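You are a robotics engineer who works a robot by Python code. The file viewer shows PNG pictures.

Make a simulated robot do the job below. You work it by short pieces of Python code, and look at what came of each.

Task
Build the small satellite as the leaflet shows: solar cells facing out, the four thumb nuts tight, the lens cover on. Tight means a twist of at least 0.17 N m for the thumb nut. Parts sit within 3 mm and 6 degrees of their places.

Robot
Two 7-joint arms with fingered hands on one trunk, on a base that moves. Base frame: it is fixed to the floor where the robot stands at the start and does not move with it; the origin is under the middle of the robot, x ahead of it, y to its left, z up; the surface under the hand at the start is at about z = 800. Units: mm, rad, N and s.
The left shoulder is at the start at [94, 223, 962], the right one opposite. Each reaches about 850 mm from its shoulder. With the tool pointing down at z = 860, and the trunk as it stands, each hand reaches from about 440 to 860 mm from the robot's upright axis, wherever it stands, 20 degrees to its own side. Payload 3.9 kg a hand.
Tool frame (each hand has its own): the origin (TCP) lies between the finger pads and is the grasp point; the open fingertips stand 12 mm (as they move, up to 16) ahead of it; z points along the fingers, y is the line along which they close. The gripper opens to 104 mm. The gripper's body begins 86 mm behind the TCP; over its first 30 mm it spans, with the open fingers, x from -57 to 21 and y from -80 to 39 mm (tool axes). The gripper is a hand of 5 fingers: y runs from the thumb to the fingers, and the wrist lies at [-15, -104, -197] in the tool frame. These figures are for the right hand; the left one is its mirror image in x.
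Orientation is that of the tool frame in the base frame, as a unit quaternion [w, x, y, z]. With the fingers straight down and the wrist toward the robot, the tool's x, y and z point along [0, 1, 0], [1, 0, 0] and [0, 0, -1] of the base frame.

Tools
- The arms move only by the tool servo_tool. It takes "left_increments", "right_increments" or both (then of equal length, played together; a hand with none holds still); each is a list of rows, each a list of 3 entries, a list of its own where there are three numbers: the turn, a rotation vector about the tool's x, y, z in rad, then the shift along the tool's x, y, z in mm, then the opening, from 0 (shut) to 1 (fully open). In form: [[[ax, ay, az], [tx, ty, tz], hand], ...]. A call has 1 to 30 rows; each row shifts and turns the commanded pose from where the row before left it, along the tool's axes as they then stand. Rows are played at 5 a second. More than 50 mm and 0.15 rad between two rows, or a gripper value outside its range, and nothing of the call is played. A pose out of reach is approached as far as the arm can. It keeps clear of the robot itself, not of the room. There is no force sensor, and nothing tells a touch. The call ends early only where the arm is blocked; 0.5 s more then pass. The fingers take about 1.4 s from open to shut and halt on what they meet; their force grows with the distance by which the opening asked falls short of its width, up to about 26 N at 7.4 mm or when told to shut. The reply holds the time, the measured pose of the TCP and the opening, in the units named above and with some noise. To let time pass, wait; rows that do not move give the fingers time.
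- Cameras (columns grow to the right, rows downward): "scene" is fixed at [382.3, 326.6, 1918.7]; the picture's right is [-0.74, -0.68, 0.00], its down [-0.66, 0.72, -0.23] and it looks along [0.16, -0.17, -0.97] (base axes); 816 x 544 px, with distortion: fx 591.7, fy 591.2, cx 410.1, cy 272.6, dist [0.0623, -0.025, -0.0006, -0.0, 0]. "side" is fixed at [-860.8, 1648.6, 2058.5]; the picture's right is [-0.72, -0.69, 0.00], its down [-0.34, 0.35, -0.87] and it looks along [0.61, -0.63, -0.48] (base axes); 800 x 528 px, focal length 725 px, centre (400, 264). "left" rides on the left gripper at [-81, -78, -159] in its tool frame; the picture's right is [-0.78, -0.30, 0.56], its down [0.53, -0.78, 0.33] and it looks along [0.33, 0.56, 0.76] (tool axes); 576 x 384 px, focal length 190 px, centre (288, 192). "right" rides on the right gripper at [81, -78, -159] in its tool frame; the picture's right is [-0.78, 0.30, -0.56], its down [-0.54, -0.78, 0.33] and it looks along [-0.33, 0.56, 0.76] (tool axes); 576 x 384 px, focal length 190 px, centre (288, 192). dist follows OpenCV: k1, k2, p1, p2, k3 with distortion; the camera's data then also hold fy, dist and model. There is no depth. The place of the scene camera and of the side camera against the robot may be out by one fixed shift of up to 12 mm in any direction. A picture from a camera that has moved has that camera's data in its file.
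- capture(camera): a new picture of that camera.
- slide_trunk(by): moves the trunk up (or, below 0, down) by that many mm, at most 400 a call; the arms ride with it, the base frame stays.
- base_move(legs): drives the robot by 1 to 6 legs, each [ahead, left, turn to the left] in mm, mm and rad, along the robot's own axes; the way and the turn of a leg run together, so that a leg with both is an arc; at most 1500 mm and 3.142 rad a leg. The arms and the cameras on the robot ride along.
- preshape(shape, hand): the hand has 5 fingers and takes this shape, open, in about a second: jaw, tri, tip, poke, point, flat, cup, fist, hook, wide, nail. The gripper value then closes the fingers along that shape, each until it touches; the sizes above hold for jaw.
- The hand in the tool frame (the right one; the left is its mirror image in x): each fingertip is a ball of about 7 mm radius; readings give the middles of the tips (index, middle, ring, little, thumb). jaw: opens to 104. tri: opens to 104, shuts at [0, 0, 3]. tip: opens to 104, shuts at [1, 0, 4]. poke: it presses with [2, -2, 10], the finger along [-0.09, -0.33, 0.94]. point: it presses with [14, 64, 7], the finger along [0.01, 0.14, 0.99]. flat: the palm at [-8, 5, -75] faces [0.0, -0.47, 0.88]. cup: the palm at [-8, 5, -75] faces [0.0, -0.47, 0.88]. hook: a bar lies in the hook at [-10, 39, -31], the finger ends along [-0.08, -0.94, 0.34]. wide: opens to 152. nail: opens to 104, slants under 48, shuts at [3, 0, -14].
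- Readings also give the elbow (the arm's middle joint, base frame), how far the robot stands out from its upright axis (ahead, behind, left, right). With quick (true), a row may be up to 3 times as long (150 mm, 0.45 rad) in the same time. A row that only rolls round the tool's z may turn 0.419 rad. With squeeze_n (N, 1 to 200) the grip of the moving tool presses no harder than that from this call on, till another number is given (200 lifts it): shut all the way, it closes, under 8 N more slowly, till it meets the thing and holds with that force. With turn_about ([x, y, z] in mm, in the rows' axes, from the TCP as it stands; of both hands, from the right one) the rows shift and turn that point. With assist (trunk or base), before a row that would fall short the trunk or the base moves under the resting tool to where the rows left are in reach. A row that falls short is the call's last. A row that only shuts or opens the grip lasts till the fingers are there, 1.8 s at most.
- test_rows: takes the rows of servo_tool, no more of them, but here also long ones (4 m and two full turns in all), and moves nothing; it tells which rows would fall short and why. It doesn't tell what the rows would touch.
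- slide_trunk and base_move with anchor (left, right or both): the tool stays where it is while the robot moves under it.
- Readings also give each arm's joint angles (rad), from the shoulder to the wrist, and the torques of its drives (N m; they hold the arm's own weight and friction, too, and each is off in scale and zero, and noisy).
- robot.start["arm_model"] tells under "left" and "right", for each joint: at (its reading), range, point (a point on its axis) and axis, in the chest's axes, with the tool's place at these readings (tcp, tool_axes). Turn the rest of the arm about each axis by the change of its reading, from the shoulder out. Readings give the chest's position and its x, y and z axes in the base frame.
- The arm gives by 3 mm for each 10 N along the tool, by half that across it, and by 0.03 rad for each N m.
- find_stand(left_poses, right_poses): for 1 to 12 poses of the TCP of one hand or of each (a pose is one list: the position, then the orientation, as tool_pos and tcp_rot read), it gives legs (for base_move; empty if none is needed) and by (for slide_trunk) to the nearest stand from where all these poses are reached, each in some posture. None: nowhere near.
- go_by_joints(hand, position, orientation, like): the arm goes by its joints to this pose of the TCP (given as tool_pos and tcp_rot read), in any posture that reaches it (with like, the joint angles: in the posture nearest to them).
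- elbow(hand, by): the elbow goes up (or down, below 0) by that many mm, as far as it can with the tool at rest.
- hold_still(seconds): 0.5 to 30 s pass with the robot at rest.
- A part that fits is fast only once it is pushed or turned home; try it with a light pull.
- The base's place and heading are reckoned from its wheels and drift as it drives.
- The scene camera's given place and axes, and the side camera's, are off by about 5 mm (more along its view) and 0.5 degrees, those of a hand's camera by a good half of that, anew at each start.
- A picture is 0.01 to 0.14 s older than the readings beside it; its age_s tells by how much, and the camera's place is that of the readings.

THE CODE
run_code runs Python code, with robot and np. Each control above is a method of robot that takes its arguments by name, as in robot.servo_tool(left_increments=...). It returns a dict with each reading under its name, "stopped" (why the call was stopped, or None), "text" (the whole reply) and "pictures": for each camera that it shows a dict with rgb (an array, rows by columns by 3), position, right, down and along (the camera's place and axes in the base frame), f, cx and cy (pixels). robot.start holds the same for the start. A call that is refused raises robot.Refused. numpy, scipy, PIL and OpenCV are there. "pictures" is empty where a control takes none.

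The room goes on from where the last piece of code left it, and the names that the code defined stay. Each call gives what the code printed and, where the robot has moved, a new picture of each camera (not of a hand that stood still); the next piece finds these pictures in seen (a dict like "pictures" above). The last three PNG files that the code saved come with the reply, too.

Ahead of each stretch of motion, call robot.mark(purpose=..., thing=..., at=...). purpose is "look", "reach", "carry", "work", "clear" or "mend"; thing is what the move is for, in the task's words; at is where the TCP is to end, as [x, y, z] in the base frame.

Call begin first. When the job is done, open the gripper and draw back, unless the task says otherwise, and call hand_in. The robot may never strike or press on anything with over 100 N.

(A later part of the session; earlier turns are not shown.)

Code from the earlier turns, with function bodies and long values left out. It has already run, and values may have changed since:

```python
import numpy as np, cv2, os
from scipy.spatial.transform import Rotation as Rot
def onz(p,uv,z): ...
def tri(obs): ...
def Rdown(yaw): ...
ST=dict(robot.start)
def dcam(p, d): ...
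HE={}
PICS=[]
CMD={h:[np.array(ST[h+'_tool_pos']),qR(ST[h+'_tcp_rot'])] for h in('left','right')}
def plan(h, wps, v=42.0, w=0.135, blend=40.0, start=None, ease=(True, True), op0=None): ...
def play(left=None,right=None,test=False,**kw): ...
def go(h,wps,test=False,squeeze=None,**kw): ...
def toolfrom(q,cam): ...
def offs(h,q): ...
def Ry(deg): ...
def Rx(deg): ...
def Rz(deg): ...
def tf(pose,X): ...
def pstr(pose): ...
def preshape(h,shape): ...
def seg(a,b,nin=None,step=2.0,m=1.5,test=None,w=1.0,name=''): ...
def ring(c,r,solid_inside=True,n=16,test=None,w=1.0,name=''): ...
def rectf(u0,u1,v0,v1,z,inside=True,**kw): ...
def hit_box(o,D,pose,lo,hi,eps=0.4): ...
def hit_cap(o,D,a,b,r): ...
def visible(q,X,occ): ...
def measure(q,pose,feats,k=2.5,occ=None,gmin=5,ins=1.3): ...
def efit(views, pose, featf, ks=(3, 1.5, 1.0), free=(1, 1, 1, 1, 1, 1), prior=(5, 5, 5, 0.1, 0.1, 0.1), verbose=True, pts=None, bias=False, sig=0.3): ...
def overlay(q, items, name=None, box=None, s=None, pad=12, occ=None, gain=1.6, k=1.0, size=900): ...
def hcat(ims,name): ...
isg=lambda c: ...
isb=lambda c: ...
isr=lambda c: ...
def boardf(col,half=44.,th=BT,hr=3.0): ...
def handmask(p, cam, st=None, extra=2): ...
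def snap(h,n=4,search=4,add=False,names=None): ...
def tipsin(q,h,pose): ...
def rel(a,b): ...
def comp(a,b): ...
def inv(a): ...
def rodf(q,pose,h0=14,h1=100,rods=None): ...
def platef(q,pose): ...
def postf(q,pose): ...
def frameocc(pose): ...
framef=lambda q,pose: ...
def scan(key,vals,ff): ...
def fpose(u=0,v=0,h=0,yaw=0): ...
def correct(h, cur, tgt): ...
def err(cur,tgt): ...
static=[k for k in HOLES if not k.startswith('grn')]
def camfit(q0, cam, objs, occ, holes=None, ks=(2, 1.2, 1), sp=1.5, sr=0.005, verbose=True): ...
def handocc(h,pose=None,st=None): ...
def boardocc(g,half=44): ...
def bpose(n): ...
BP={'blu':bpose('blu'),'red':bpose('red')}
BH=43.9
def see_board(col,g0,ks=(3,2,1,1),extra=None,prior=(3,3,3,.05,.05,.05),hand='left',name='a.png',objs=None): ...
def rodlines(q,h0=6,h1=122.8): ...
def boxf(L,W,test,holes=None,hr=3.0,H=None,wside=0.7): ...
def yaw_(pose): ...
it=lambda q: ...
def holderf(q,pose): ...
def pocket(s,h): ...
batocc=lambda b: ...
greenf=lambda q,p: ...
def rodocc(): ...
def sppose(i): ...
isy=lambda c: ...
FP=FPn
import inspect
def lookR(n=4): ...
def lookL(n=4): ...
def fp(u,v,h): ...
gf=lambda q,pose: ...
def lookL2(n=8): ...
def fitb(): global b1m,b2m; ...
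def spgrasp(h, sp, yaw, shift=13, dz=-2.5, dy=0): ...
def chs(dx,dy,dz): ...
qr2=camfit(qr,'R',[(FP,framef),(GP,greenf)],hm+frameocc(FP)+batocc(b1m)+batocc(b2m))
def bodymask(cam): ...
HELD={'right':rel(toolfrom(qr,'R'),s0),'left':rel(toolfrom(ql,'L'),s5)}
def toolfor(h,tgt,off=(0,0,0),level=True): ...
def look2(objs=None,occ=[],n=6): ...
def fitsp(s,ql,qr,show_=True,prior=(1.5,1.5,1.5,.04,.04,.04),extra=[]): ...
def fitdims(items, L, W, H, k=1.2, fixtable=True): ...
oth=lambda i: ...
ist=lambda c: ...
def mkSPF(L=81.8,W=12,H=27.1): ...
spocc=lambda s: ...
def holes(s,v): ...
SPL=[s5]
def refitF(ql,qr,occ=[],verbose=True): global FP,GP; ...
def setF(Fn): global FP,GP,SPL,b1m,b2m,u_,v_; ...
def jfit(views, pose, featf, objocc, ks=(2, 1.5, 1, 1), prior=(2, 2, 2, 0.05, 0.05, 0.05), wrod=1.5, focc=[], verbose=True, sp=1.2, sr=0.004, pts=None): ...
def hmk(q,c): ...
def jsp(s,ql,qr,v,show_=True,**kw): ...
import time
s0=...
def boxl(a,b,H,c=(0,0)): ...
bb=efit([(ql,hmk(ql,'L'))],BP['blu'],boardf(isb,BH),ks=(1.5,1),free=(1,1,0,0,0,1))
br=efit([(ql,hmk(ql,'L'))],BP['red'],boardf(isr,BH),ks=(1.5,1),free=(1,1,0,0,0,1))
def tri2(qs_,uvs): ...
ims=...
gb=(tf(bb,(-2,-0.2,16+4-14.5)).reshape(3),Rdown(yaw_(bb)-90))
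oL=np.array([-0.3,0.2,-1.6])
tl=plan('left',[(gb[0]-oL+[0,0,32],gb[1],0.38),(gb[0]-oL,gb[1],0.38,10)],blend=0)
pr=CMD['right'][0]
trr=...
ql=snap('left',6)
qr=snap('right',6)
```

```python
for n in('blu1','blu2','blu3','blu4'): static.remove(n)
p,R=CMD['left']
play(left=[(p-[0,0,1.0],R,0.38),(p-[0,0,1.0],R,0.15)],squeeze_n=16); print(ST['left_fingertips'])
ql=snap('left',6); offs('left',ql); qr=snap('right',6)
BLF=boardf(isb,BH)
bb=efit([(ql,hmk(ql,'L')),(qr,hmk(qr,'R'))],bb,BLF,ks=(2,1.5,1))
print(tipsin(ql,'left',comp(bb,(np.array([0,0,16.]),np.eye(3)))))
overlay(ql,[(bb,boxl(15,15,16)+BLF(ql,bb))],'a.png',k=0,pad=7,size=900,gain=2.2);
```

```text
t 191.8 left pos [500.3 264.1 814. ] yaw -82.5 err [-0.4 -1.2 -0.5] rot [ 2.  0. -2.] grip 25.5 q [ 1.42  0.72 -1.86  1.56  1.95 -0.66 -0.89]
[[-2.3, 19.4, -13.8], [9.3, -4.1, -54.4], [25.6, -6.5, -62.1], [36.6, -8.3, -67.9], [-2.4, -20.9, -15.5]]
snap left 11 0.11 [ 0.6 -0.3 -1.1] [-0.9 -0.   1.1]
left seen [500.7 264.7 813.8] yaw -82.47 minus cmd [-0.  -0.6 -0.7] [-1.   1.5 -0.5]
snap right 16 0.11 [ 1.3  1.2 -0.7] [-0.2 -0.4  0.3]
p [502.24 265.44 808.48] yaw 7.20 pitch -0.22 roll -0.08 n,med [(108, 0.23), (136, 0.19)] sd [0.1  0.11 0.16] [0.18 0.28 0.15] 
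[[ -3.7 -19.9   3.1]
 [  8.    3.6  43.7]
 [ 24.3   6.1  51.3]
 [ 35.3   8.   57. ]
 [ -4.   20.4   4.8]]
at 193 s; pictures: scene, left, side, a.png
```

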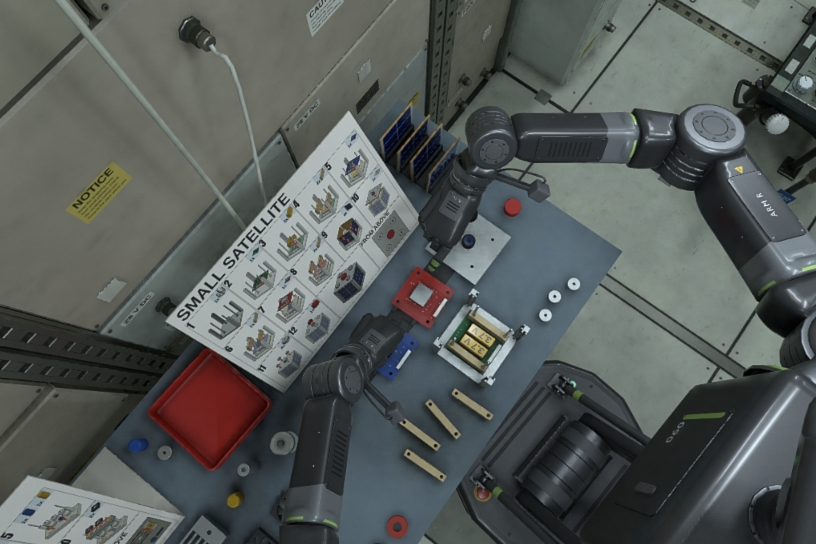

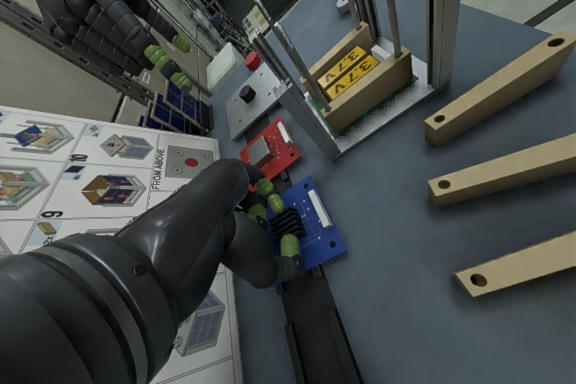

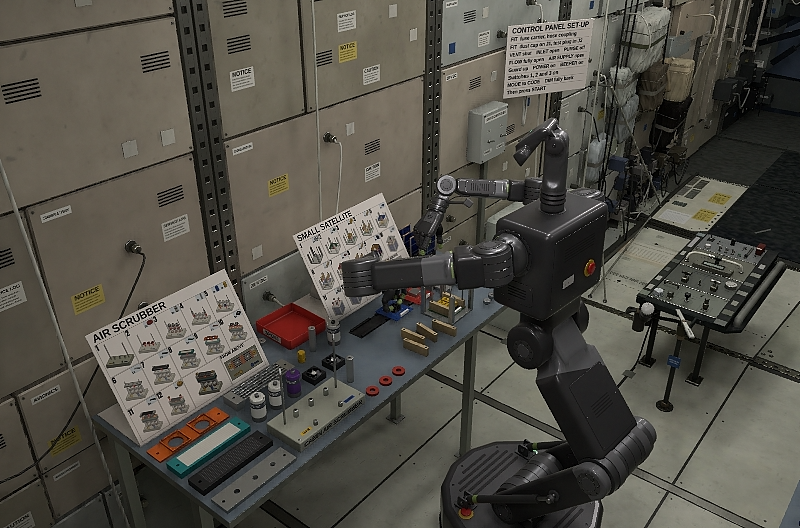

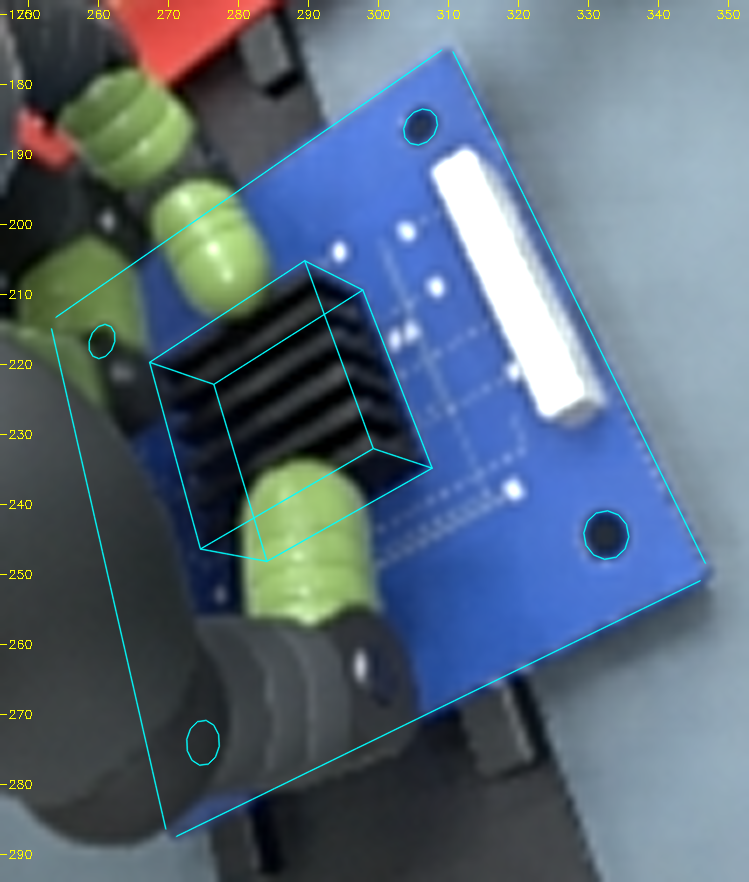

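```python
HELD['left']=rel(toolfrom(ql,'L'),bb)
p,R=CMD['left']
robot.mark(purpose='carry',thing='blue board',at=[float(x) for x in fp(-2,0,50)])
go('left',[(p+[0,0,24],R,None,9)])
ql=snap('left',6); offs('left',ql); qr=snap('right',6)
bb=efit([(ql,hmk(ql,'L')),(qr,hmk(qr,'R'))],comp(toolfrom(ql,'L'),HELD['left']),BLF,ks=(4,3,2,1.5,1))
print(tipsin(ql,'left',comp(bb,(np.array([0,0,16.]),np.eye(3)))))
hcat([overlay(q,[(bb,BLF(q,bb))],None,k=1,pad=7,size=600,gain=2.2) for q in(ql,qr)],'a.png')
```

```text
t 194.5 left pos [499.7 264.4 835.4] yaw -82.5 err [-1.  -0.9 -3.1] rot [-0.  2. -2.] grip 25.2 q [ 1.46  0.74 -1.84  1.6   1.94 -0.7  -0.84]
snap left 11 0.15 [-0.2 -0.2 -0. ] [-0.8  2.2  0.3]
left seen [500.6 264.5 837.3] yaw -82.42 minus cmd [-0.1 -0.8 -1.2] [0.1 0.6 0.2]
snap right 16 0.09 [ 1.1  1.1 -0.9] [-0.4  0.2 -0.1]
p [502.28 264.98 831.62] yaw 7.47 pitch -1.13 roll -0.80 n,med [(105, 0.21), (133, 0.13)] sd [0.1  0.12 0.14] [0.17 0.23 0.16] 
[[ -3.6 -20.    3.3]
 [  8.    1.6  48. ]
 [ 25.6   3.8  54.4]
 [ 36.9   5.3  59.9]
 [ -3.8  20.3   5.6]]
at 196 s; pictures: scene, left, side, a.png
```

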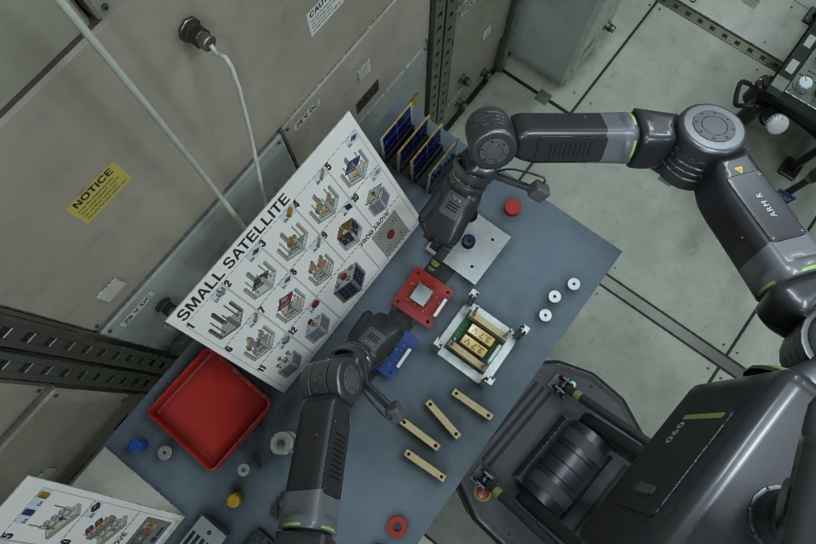

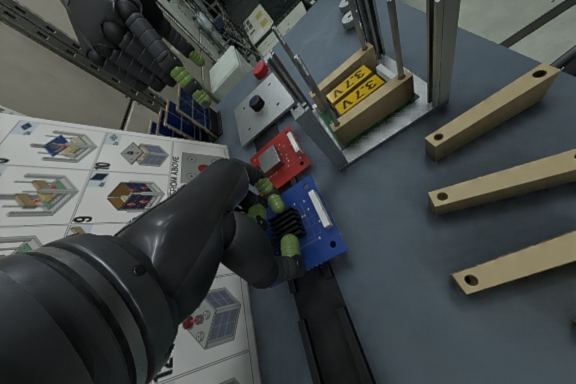

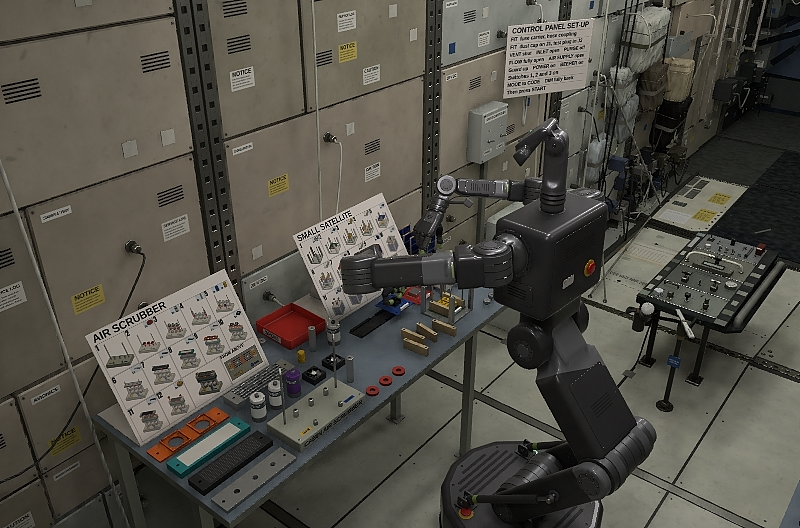

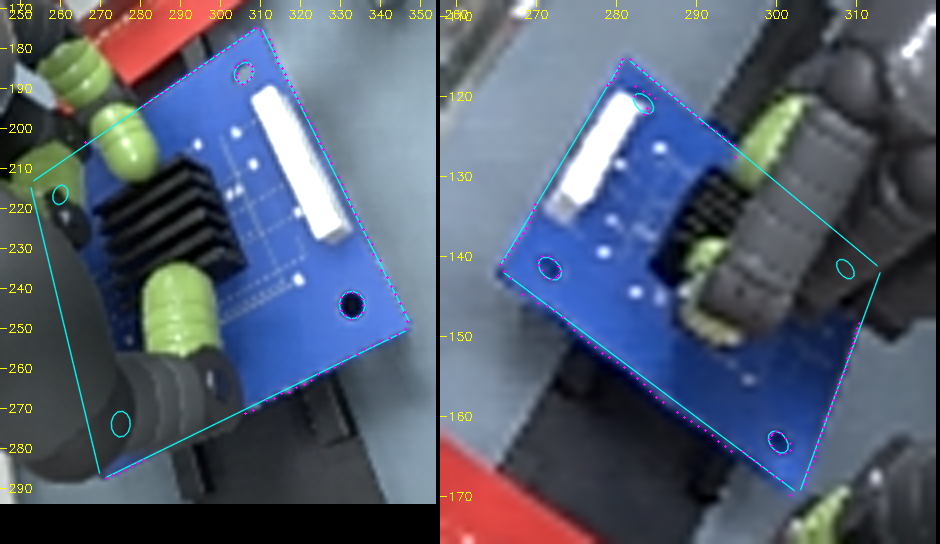

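```python
HELD['left']=rel(toolfrom(ql,'L'),bb)
tL=toolfor('left',fpose(0,0,122.8+3+5),(0.2,-0.3,-1.3),level=False); p,R=CMD['left']
go('left',[((p[0],p[1],950),None,None,30),(tL[0]+[0,0,8],tL[1],None,32),(tL[0],tL[1],None,6)],blend=[22,5])
def holesB(b,th=2.8):
    T=np.array([[a,c,-th] for a in(-34,34) for c in(-34,34)],float); P=(tf(b,T)-FP[0])@FP[1]
    print(' holes minus rod tips',(P-np.c_[T[:,:2],np.full(4,122.8)]).round(2).tolist())
def jbo(b,ql,qr,ff,show_=True,half=44,th=2.8,**kw):
    oc=[x for t in SPL for x in spocc(t)]
    vs=[(q,hmk(q,c)+frameocc(FP),hmk(q,c)) for q,c in((ql,'L'),(qr,'R'))]
    b,(ql,qr)=jfit(vs,b,ff,lambda g:boardocc(g,half),focc=oc,**kw); holesB(b,th)
    if show_: hcat([overlay(q,[(b,ff(q,b)),(FP,rodf(q,FP,60,122.8))],None,k=1,occ=v[1],pad=8,size=750,gain=2) for q,v in zip((ql,qr),vs)],'a.png')
    return b,ql,qr
ql=snap('left',6); qr=snap('right',6)
bb,ql,qr=jbo(comp(toolfrom(ql,'L'),HELD['left']),ql,qr,BLF,ks=(3,2,1.5,1,1)); offs('left',ql); print(rel(comp(toolfrom(ql,'L'),HELD['left']),bb)[0])
```

```text
t 201.7 left pos [384.6 144.8 936. ] yaw -83.6 err [ 0.3 -0.5 -1.6] rot [-1. -5. -0.] grip 23.5 q [ 1.77  0.57 -1.94  2.07  1.57 -0.62  0.01]
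snap left 8 0.07 [ 0.2 -1.   0. ] [ 1.7 -0.6 -0.2]
snap right 10 0.14 [ 1.3  1.4 -0.8] [ 0.6 -0.4  0.5]
p [387.28 146.23 929.21] yaw 6.57 pitch -1.79 roll 4.33 [[(97, 0.15), (238, 0.12)], [(137, 0.23), (215, 0.14)]] sd [0.1  0.13 0.17] [0.19 0.26 0.14] cam [[-0.8, -0.1, 0.4], [0.0, -0.5, -0.1]] bias [0.09 0.02]
 holes minus rod tips [[1.65, 0.72, 0.18], [1.19, 0.53, 5.31], [1.62, 1.03, 2.3], [1.15, 0.83, 7.44]]
left seen [384.9 145.2 935.7] yaw -83.58 minus cmd [ 0.6 -0.1 -2. ] [-3.1 -1.4 -0. ]
[ 0.84697125  0.43744136 -0.71477419]
at 203 s; pictures: scene, left, side, a.png
```

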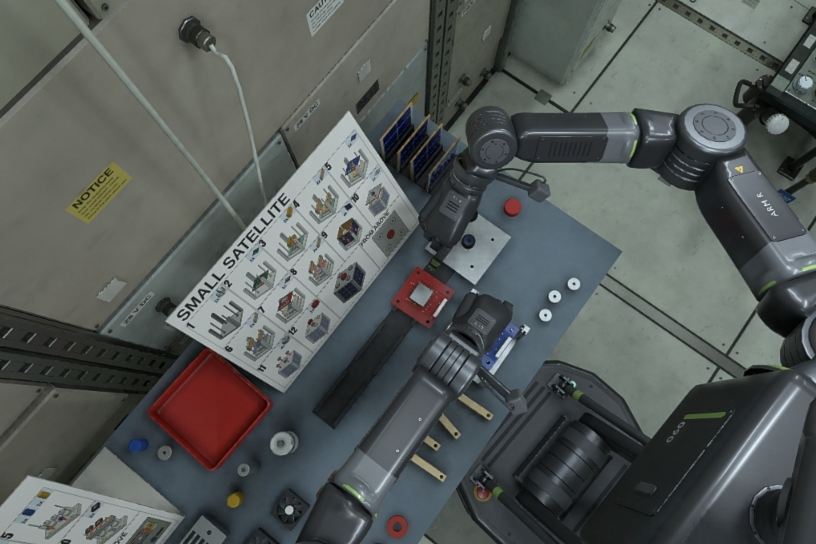

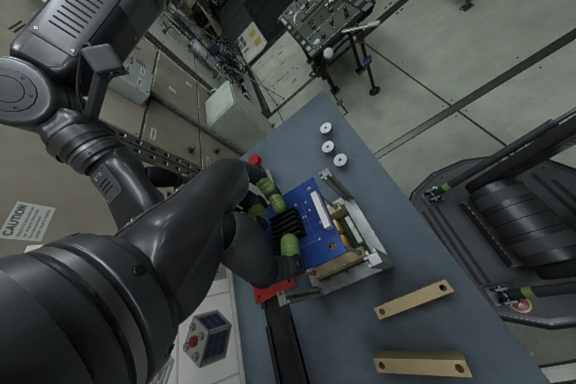

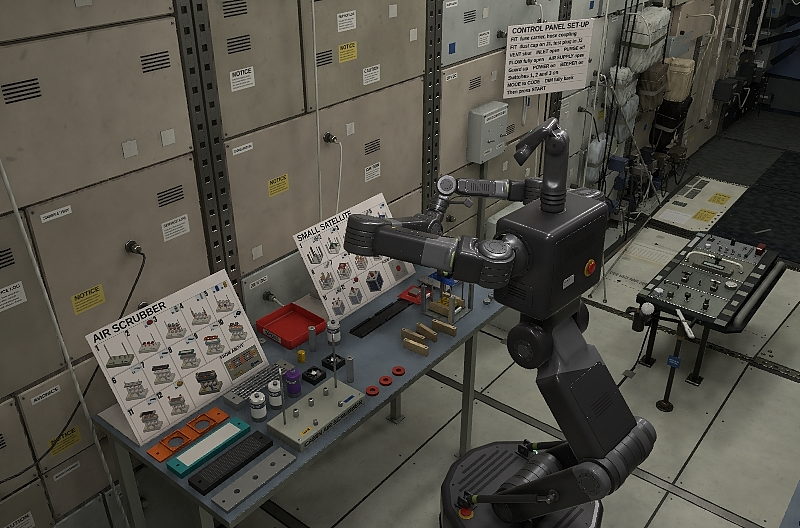

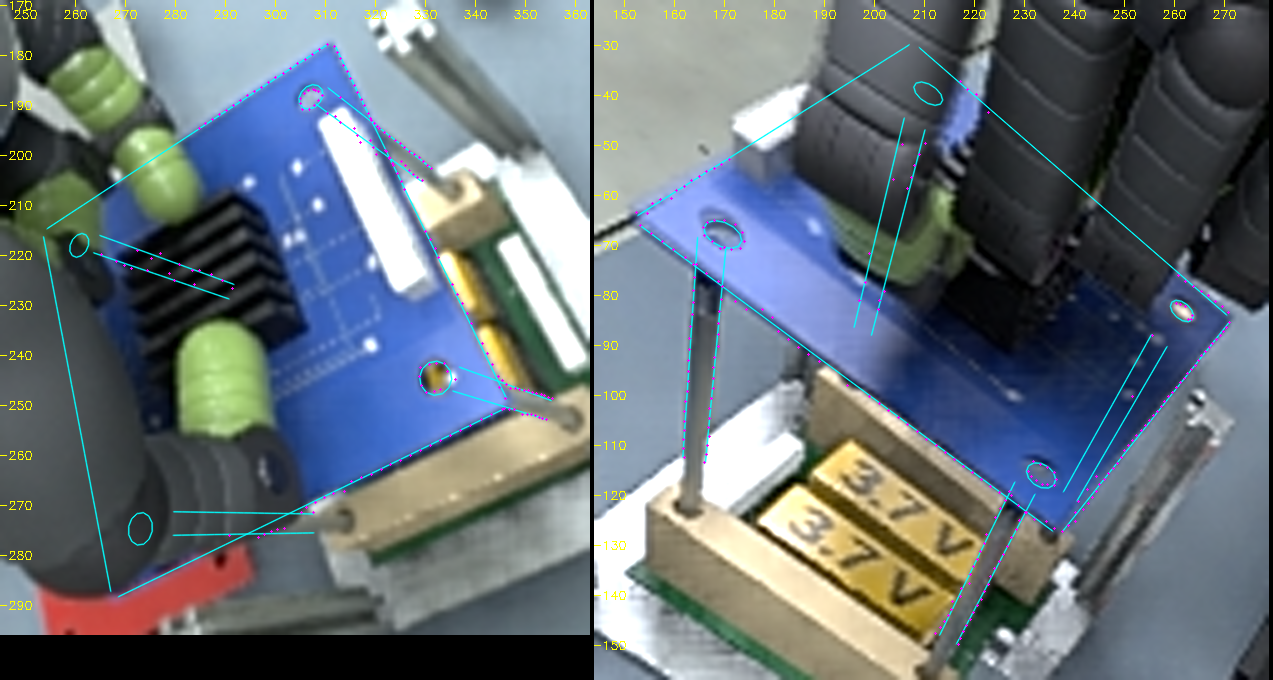

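```python
HELD['left']=rel(toolfrom(ql,'L'),bb)
p,R=correct('left',bb,fpose(0,0,122.8+2.8+2.6))
go('left',[(p,R,None,3)],w=0.05)
ql=snap('left',4); qr=snap('right',4)
bb,ql,qr=jbo(comp(toolfrom(ql,'L'),HELD['left']),ql,qr,BLF,ks=(2.5,1.5,1)); offs('left',ql); print(rel(comp(toolfrom(ql,'L'),HELD['left']),bb)[0],tipsin(ql,'left',comp(bb,(np.array([0,0,16.]),np.eye(3))))[[0,4]])
```

```text
t 206.2 left pos [381.5 145.  935.6] yaw -84.1 err [-1.7 -0.3 -1. ] rot [ 2.  0. -3.] grip 23.5 q [ 1.72  0.62 -1.92  2.06  1.63 -0.57 -0.09]
snap left 7 0.02 [ 1.1 -1.1  0.8] [ 0.6  1.4 -0.6]
snap right 11 0.15 [ 1.2  2.1 -1. ] [2.7 0.2 2. ]
p [384.11 144.83 928.88] yaw 4.40 pitch -0.50 roll -0.25 [[(96, 0.14), (231, 0.11)], [(141, 0.19), (231, 0.14)]] sd [0.1  0.14 0.15] [0.15 0.2  0.12] cam [[-0.4, -0.2, 0.3], [-0.1, -0.6, -0.0]] bias [0.05 0.13]
 holes minus rod tips [[-3.08, 0.67, 3.32], [-0.81, 0.63, 3.02], [-3.12, -1.6, 3.91], [-0.85, -1.64, 3.61]]
left seen [382.5 144.7 935.1] yaw -84.06 minus cmd [-0.7 -0.5 -1.5] [ 1.   2.5 -3.5]
[-0.60552183 -0.36509671  0.34266484] [[ -3.5 -19.2   4.5]
 [ -2.2  20.3   4.2]]
at 207 s; pictures: scene, left, side, a.png
```

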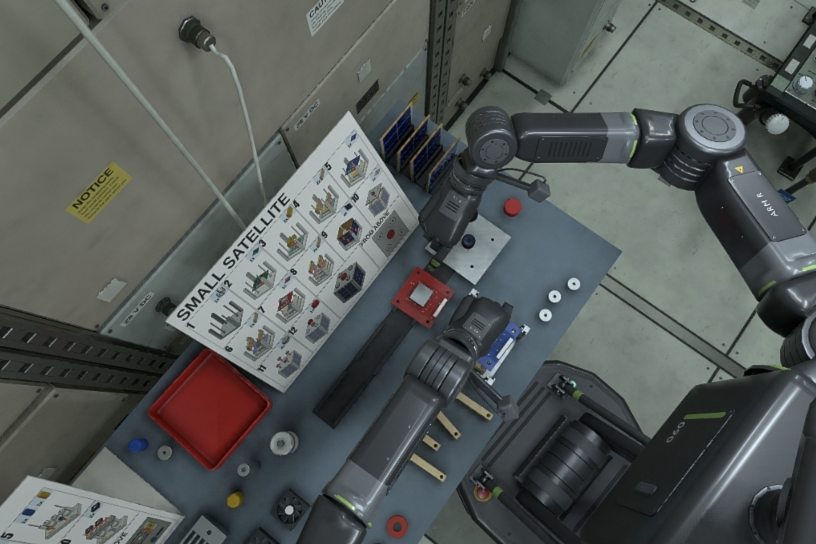

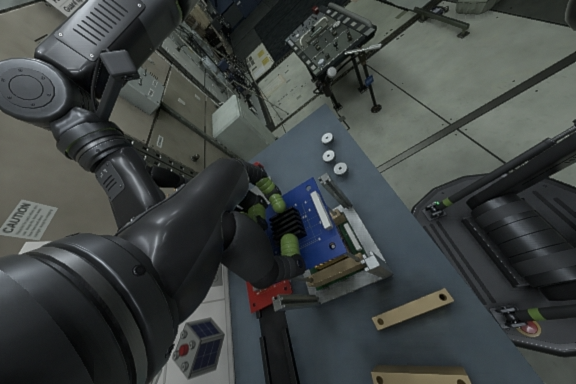

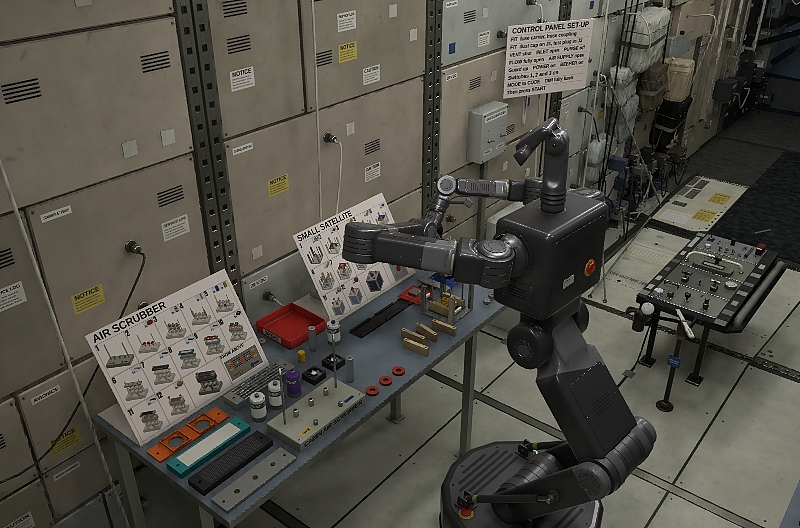

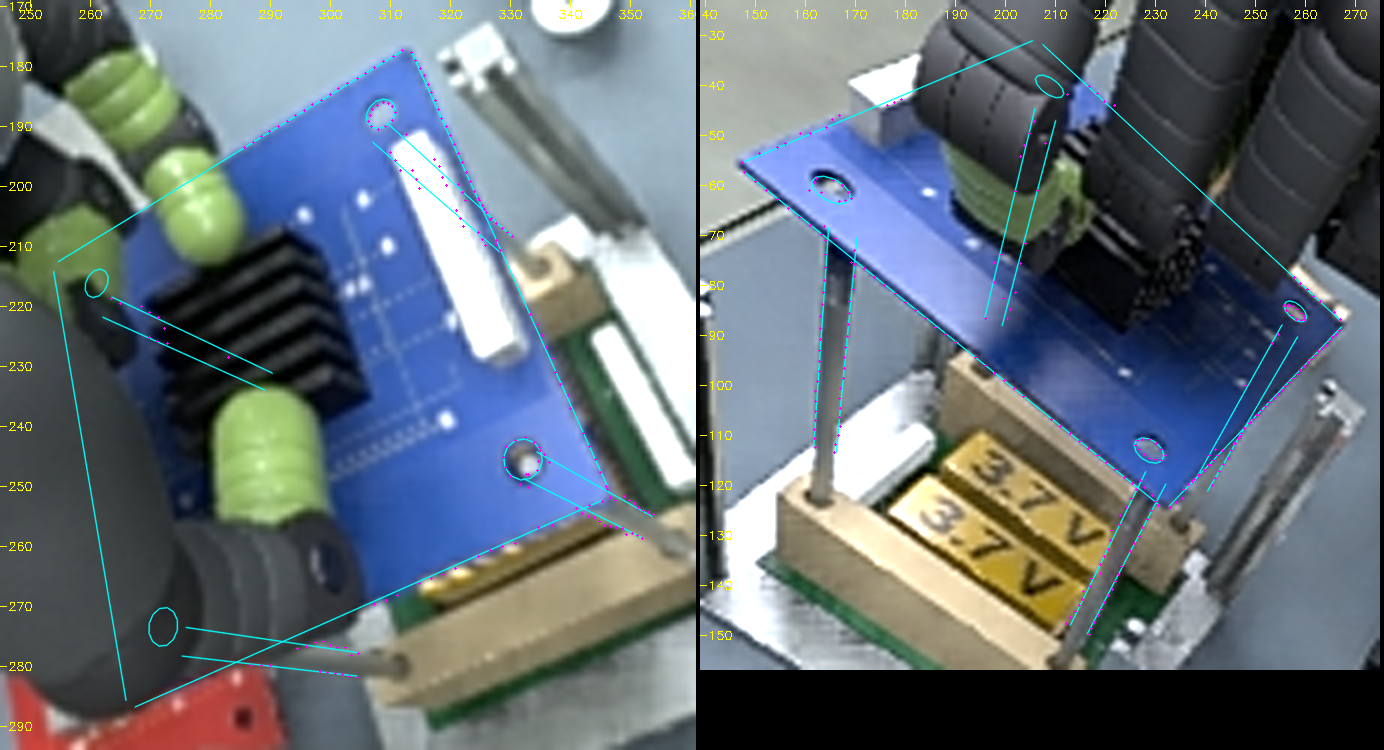

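```python
HELD['left']=rel(toolfrom(ql,'L'),bb)
p,R=correct('left',bb,fpose(-0.2,0,122.8+2.8+1.8))
go('left',[(p,R,None,3)],w=0.05)
ql=snap('left',4); qr=snap('right',4)
bb,ql,qr=jbo(comp(toolfrom(ql,'L'),HELD['left']),ql,qr,BLF,ks=(2.5,1.5,1)); offs('left',ql); d=rel(comp(toolfrom(ql,'L'),HELD['left']),bb); print(d[0].round(2),np.degrees(Rot.from_matrix(d[1]).as_rotvec()).round(2))
```

```text
t 210.3 left pos [384.9 144.9 933. ] yaw -81.8 err [-0.1 -1.  -1.9] rot [5. 3. 3.] grip 23.4 q [ 1.72  0.61 -1.93  2.07  1.59 -0.57 -0.02]
snap left 7 0.06 [0.2 0.2 0.6] [ 2.1 -0.1  0.2]
snap right 11 0.15 [ 1.2  1.9 -0.9] [2.2 0.1 1.8]
p [385.7  146.07 927.46] yaw 10.61 pitch -0.27 roll -2.81 [[(107, 0.12), (227, 0.11)], [(134, 0.33), (223, 0.13)]] sd [0.1  0.14 0.16] [0.2  0.27 0.12] cam [[-0.7, -0.4, 0.4], [-0.2, -0.5, -0.1]] bias [0.   0.09]
 holes minus rod tips [[2.38, -1.96, 3.56], [-2.69, -2.23, 0.22], [2.19, 3.13, 3.88], [-2.88, 2.86, 0.55]]
left seen [384.4 145.2 933.1] yaw -81.83 minus cmd [-0.6 -0.6 -1.8] [4.8 3.4 1.4]
[-0.22  0.66  0.58] [-3.03 -0.38  4.01]
at 211 s; pictures: scene, side, a.png
```

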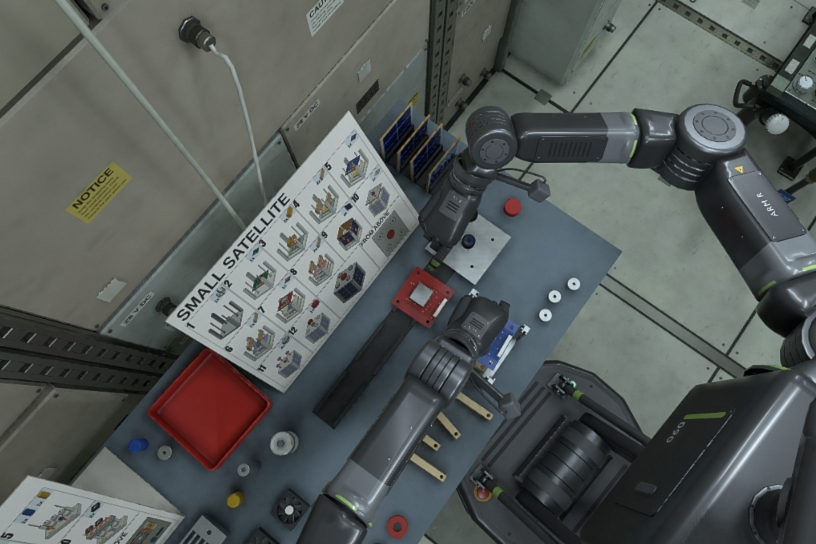

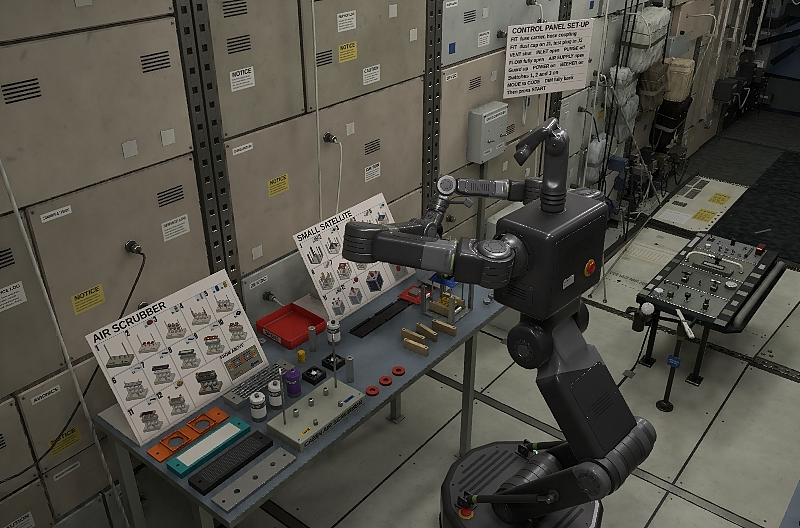

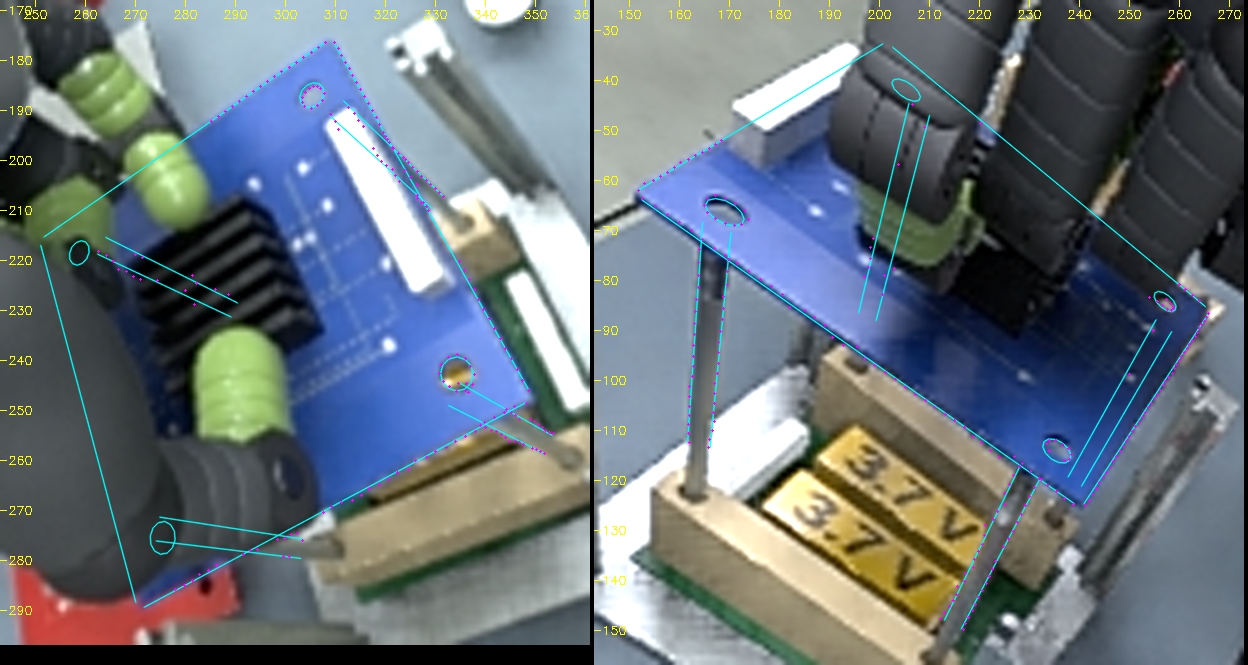

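```python
def series(h,q0,pose,ff,occ,n=12,dt=0.2,**kw):
    out=[]
    for i in range(n):
        t0=time.time(); p=robot.capture(camera=h)['pictures'][h]; out.append((t0,p)); time.sleep(dt)
    for t0,p in out:
        q={k:q0[k] for k in('position','right','down','along','f','cx','cy') }; q.update({k:q0[k] for k in('fy','dist','model') if k in q0}); q['rgb']=p['rgb']; q['f32']=p['rgb'].astype(np.float32)
        s=efit([(q,occ)],pose,ff,ks=(3,1.5,1),verbose=False,prior=(2,2,1,.1,.1,.1)); print(round(t0-out[0][0],2),pstr(s))
    return out
print(ql.keys())
o=series('left',ql,bb,BLF,hmk(ql,'L'))
```

```text
dict_keys(['position', 'right', 'down', 'along', 'f', 'cx', 'cy', 'age_s', 'rgb', 'f32', 'st', 'spl'])
0.0 p [386.55 146.2  927.54] yaw 8.37 pitch -1.59 roll -0.96
2.08 p [386.32 146.25 927.28] yaw 8.94 pitch -3.18 roll -1.17
3.8 p [386.74 146.12 927.46] yaw 7.95 pitch -2.04 roll -0.59
5.5 p [386.72 146.18 927.45] yaw 7.95 pitch -2.13 roll -0.72
6.68 p [386.25 146.33 927.36] yaw 9.06 pitch -3.40 roll -1.15
7.65 p [386.71 146.18 927.5 ] yaw 7.98 pitch -2.17 roll -0.71
8.7 p [386.26 146.3  927.39] yaw 9.08 pitch -3.42 roll -1.12
9.71 p [386.65 146.26 927.42] yaw 8.09 pitch -2.05 roll -0.79
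10.69 p [386.31 146.28 927.38] yaw 9.05 pitch -3.47 roll -1.14
11.64 p [386.59 146.26 927.41] yaw 8.24 pitch -2.30 roll -0.88
12.59 p [386.78 146.07 927.45] yaw 7.85 pitch -2.01 roll -0.57
14.36 p [386.7  146.19 927.37] yaw 8.02 pitch -2.05 roll -0.81
at 217 s; pictures: none, as the robot has not moved
```

```python
p,R=CMD['left']
play(left=[(p+[0,0,1.5],R,0.15),(p+[0,0,3],R,0.15),(p+[0,0,3],R,0.15)],squeeze_n=200); print(ST['left_fingertips'])
ql=snap('left',3)
bb=efit([(ql,hmk(ql,'L'))],(bb[0]+[0,0,3],bb[1]),BLF,ks=(4,3,1.5,1),prior=(2,2,1,.1,.1,.1))
o=series('left',ql,bb,BLF,hmk(ql,'L'),n=6,dt=0.05)
```

```text
t 219.3 left pos [384.6 145.7 934.8] yaw -81.9 err [-0.4 -0.2 -3.1] rot [7. 1. 1.] grip 21.9 q [ 1.73  0.62 -1.92  2.07  1.6  -0.58 -0.02]
[[-3.7, 19.1, -12.8], [8.5, -2.8, -58.4], [25.0, -4.4, -65.6], [37.1, -6.6, -70.9], [-1.7, -20.1, -15.0]]
snap left 8 0.07 [ 0.3  0.7 -0. ] [ 0.8  0.9 -0.3]
p [386.07 146.2  930.33] yaw 4.29 pitch -3.06 roll 2.31 n,med [(67, 0.07)] sd [0.32 0.8  0.95] [1.21 0.77 0.45] 
0.0 p [386.76 146.94 930.34] yaw 9.22 pitch -6.39 roll 0.19
1.73 p [386.74 146.98 930.4 ] yaw 9.31 pitch -6.55 roll 0.19
2.5 p [386.68 146.96 930.39] yaw 9.21 pitch -6.41 roll 0.23
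3.82 p [386.68 146.94 930.39] yaw 9.21 pitch -6.45 roll 0.21
4.67 p [386.73 146.98 930.4 ] yaw 9.30 pitch -6.55 roll 0.18
5.33 p [386.69 146.94 930.35] yaw 9.20 pitch -6.36 roll 0.23
at 222 s; pictures: scene, side
```

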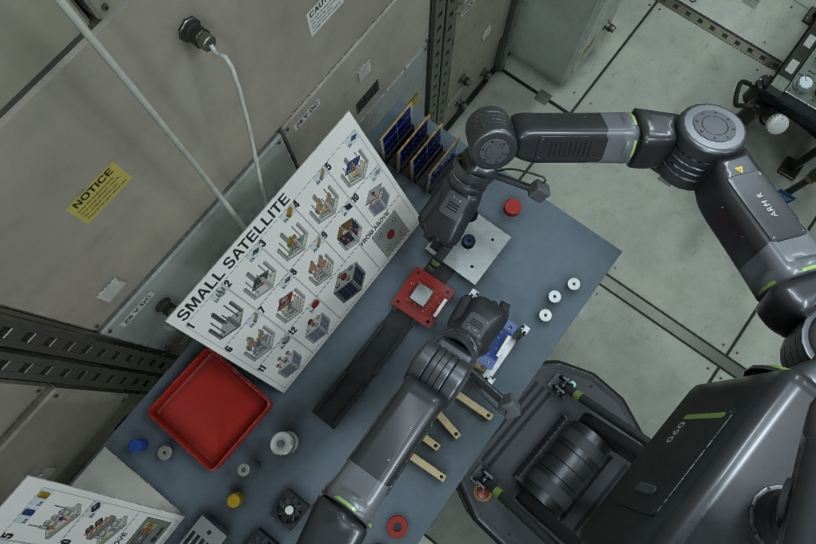

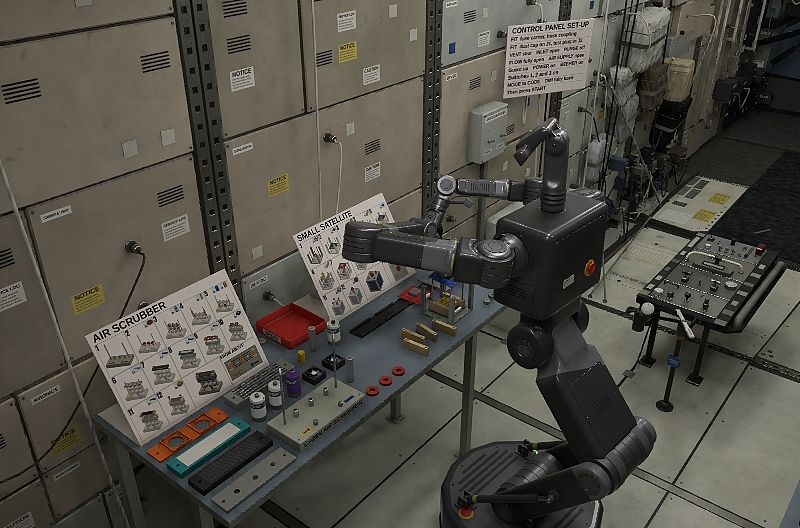

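```python
ql=snap('left',3); qr=snap('right',3)
bb,ql,qr=jbo((np.array([386.7,146.9,930.4]),Rz(9.2)@Ry(-6.4)),ql,qr,BLF,ks=(3,2,1.5,1)); offs('left',ql); print(tipsin(ql,'left',comp(bb,(np.array([0,0,16.]),np.eye(3))))[[0,4]])
```

```text
snap left 8 0.08 [ 0.3  0.9 -0. ] [1.2 0.5 0.2]
snap right 10 0.11 [ 1.3  1.  -0.8] [-0.4 -0.6 -0.1]
p [387.85 146.94 929.62] yaw 8.13 pitch -5.88 roll -0.30 [[(86, 0.12), (241, 0.11)], [(140, 0.23), (219, 0.14)]] sd [0.11 0.14 0.16] [0.19 0.25 0.14] cam [[-0.6, -0.2, 0.3], [0.0, -0.4, -0.1]] bias [0.01 0.06]
 holes minus rod tips [[3.5, 0.16, 0.91], [1.38, 0.12, 0.56], [3.11, 2.3, 7.87], [0.99, 2.27, 7.52]]
left seen [384.4 145.9 936.3] yaw -81.83 minus cmd [-0.6  0.1 -1.7] [4.8 2.1 1.6]
[[ -4.3 -19.    5.1]
 [ -2.2  20.2   5.1]]
at 225 s; pictures: a.png
```

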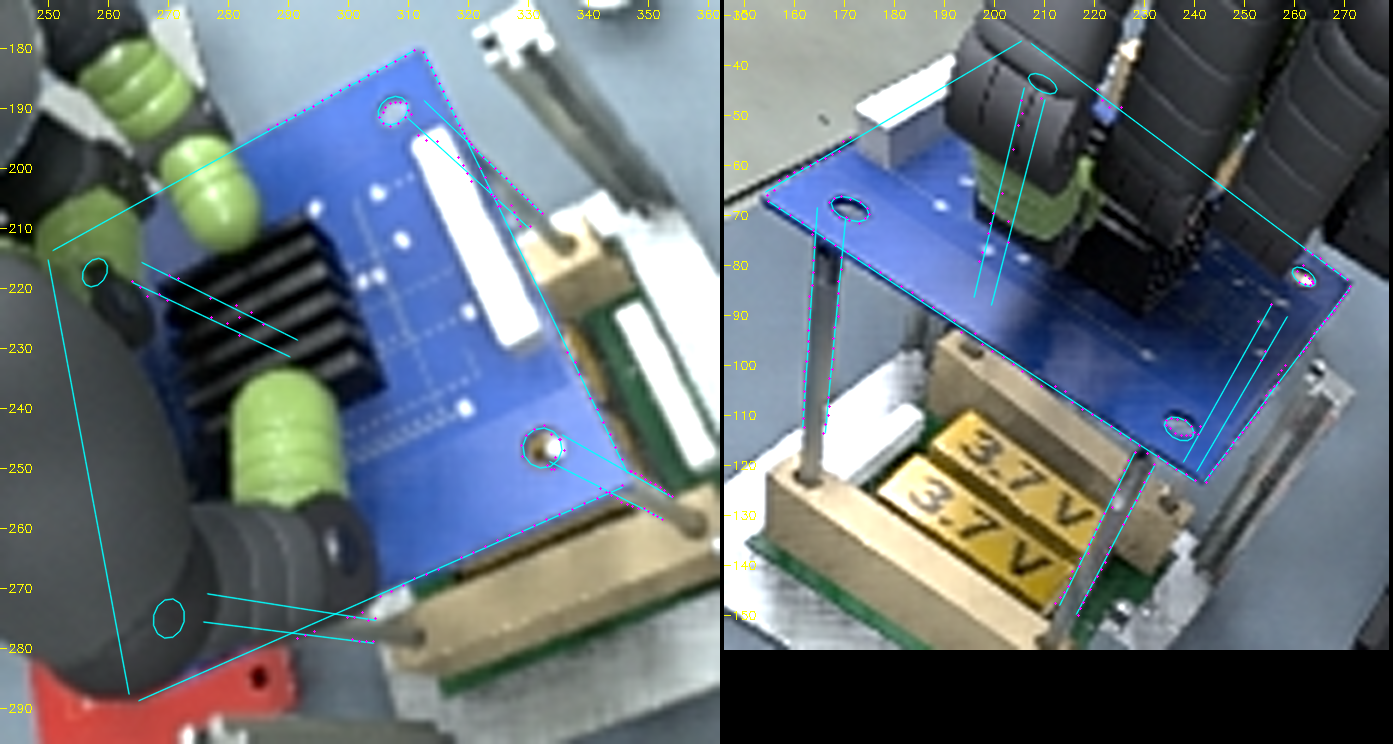

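```python
def trim(h,cur,tgt,w=0.05):
    HELD[h]=rel(toolfrom(ql if h=='left' else qr,h[0].upper()),cur); p,R=correct(h,cur,tgt); go(h,[(p,R,None,3)],w=w)
def seeB(h,ff,n=3,**kw):
    global ql,qr
    ql=snap('left',n); qr=snap('right',n); q=ql if h=='left' else qr
    b,ql,qr=jbo(comp(toolfrom(q,h[0].upper()),HELD[h]),ql,qr,ff,**{'ks':(3,2,1.5,1),**kw}); q=ql if h=='left' else qr; offs(h,q)
    d=rel(comp(toolfrom(q,h[0].upper()),HELD[h]),b); print(' in-hand change',d[0].round(2),np.degrees(Rot.from_matrix(d[1]).as_rotvec()).round(2)); return b
trim('left',bb,fpose(0,0,122.8+2.8+3))
bb=seeB('left',BLF)
```

```text
t 227.6 left pos [383.7 144.3 934.7] yaw -83.2 err [-0.3 -0.3 -2.3] rot [-3. -5.  4.] grip 22.4 q [ 1.66  0.62 -1.87  1.99  1.81 -0.64 -0.21]
snap left 7 0.08 [ 0.8 -0.7  0.2] [ 0.8 -0.2 -0.3]
snap right 11 0.13 [ 1.3  2.4 -0.9] [3.4 0.  2.5]
p [387.08 145.24 927.89] yaw 5.23 pitch -1.90 roll -1.26 [[(89, 0.15), (205, 0.13)], [(138, 0.17), (220, 0.14)]] sd [0.11 0.16 0.17] [0.19 0.24 0.15] cam [[-0.7, 0.1, 0.2], [-0.2, -0.6, -0.0]] bias [0.05 0.  ]
 holes minus rod tips [[0.45, 0.21, 2.09], [1.79, 0.18, 0.59], [0.4, -1.08, 4.35], [1.74, -1.11, 2.85]]
left seen [383.5 144.6 935. ] yaw -83.28 minus cmd [-0.5  0.  -2. ] [-2.  -2.2  2.2]
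 in-hand change [ 0.67 -0.24 -0.11] [-0.86 -1.69 -1.18]
at 229 s; pictures: scene, left, side, a.png
```

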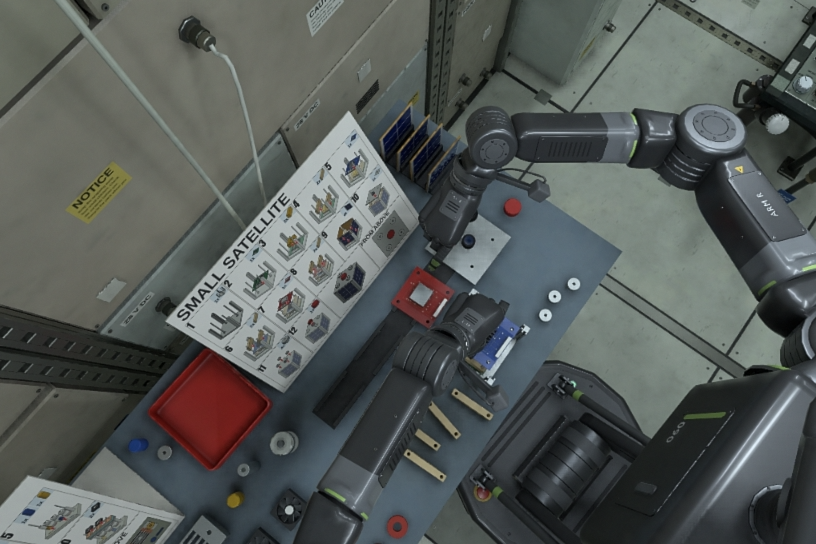

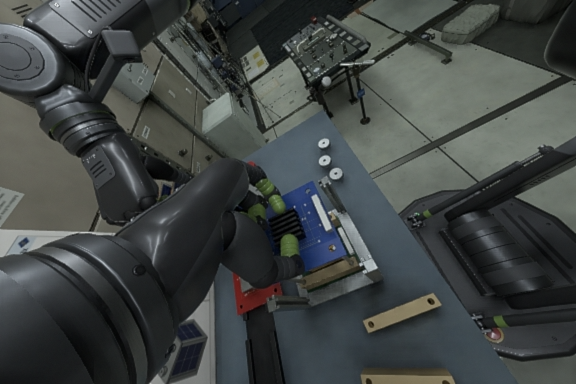

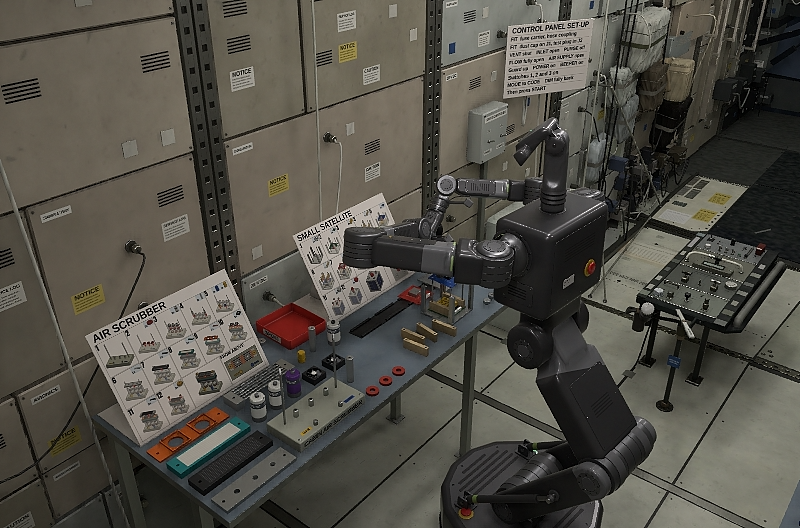

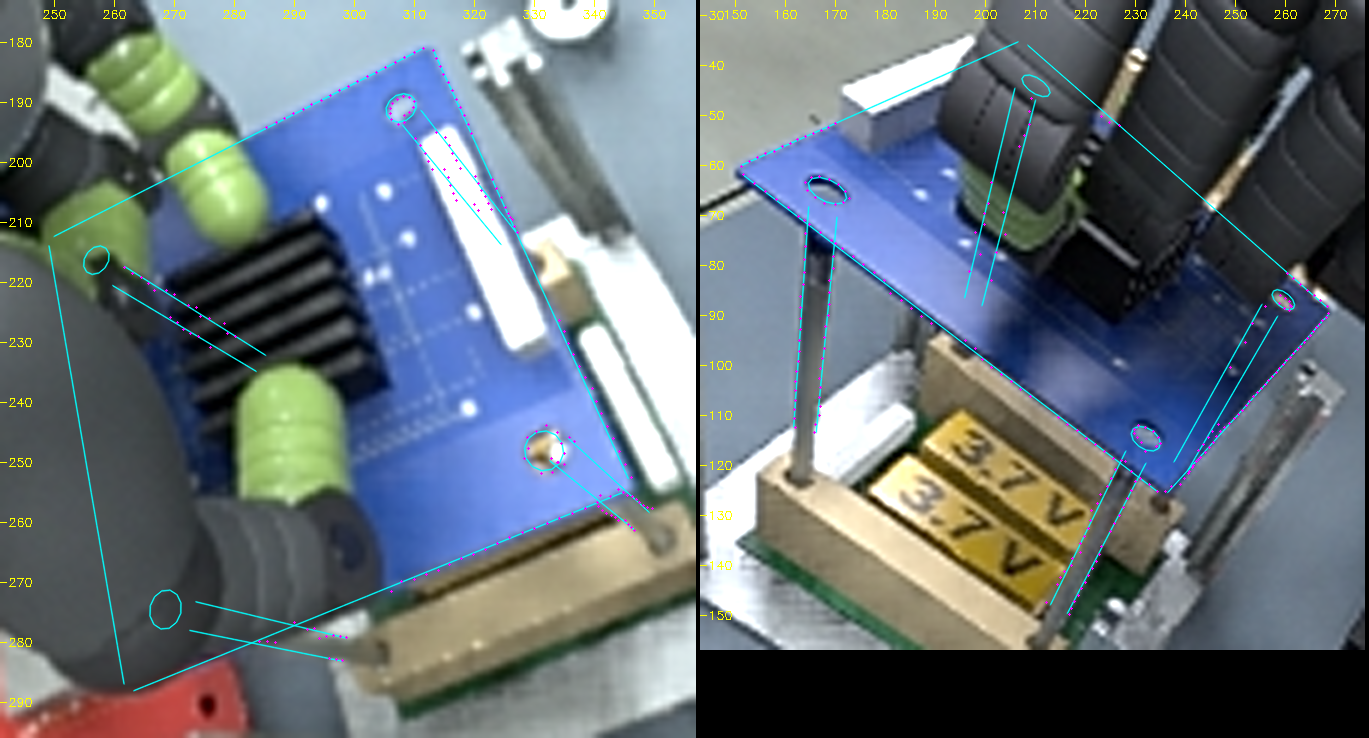

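```python
HELD['left']=rel(toolfrom(ql,'L'),bb)
e=rel(FP,bb); tg=comp(FP,(np.array([-0.15,0,e[0][2]]),Rz(-yaw_(e))@e[1]))
p,R=correct('left',bb,tg)
go('left',[(p,R,None,1.5),(p-[0,0,2.5],R,None,1.5)],w=0.02,blend=0)
bb=seeB('left',BLF)
```

```text
t 231.6 left pos [381.8 144.5 932.7] yaw -82.5 err [-1.  -0.3 -1.8] rot [-0. -3. -3.] grip 22.6 q [ 1.7   0.61 -1.89  2.    1.81 -0.62 -0.19]
snap left 6 0.07 [-0.2  0.5 -1. ] [-0.5  0.   1.6]
snap right 10 0.09 [ 1.2  0.8 -0.9] [-0.8 -0.1 -0.6]
p [384.15 145.44 925.66] yaw 8.95 pitch 0.97 roll -1.58 [[(91, 0.1), (189, 0.11)], [(125, 0.17), (221, 0.14)]] sd [0.1  0.15 0.16] [0.19 0.25 0.13] cam [[-0.7, 0.2, 0.4], [0.3, -0.2, 0.1]] bias [-0.05 -0.01]
 holes minus rod tips [[-0.3, -1.46, 1.76], [-3.46, -1.56, -0.12], [-0.39, 1.66, 0.61], [-3.54, 1.57, -1.27]]
left seen [382.2 144.6 932.7] yaw -82.57 minus cmd [-0.6 -0.2 -1.8] [ 0.4 -0.3 -4.4]
 in-hand change [-1.57  0.28  0.13] [-0.45  2.71  3.08]
at 233 s; pictures: scene, side, a.png
```

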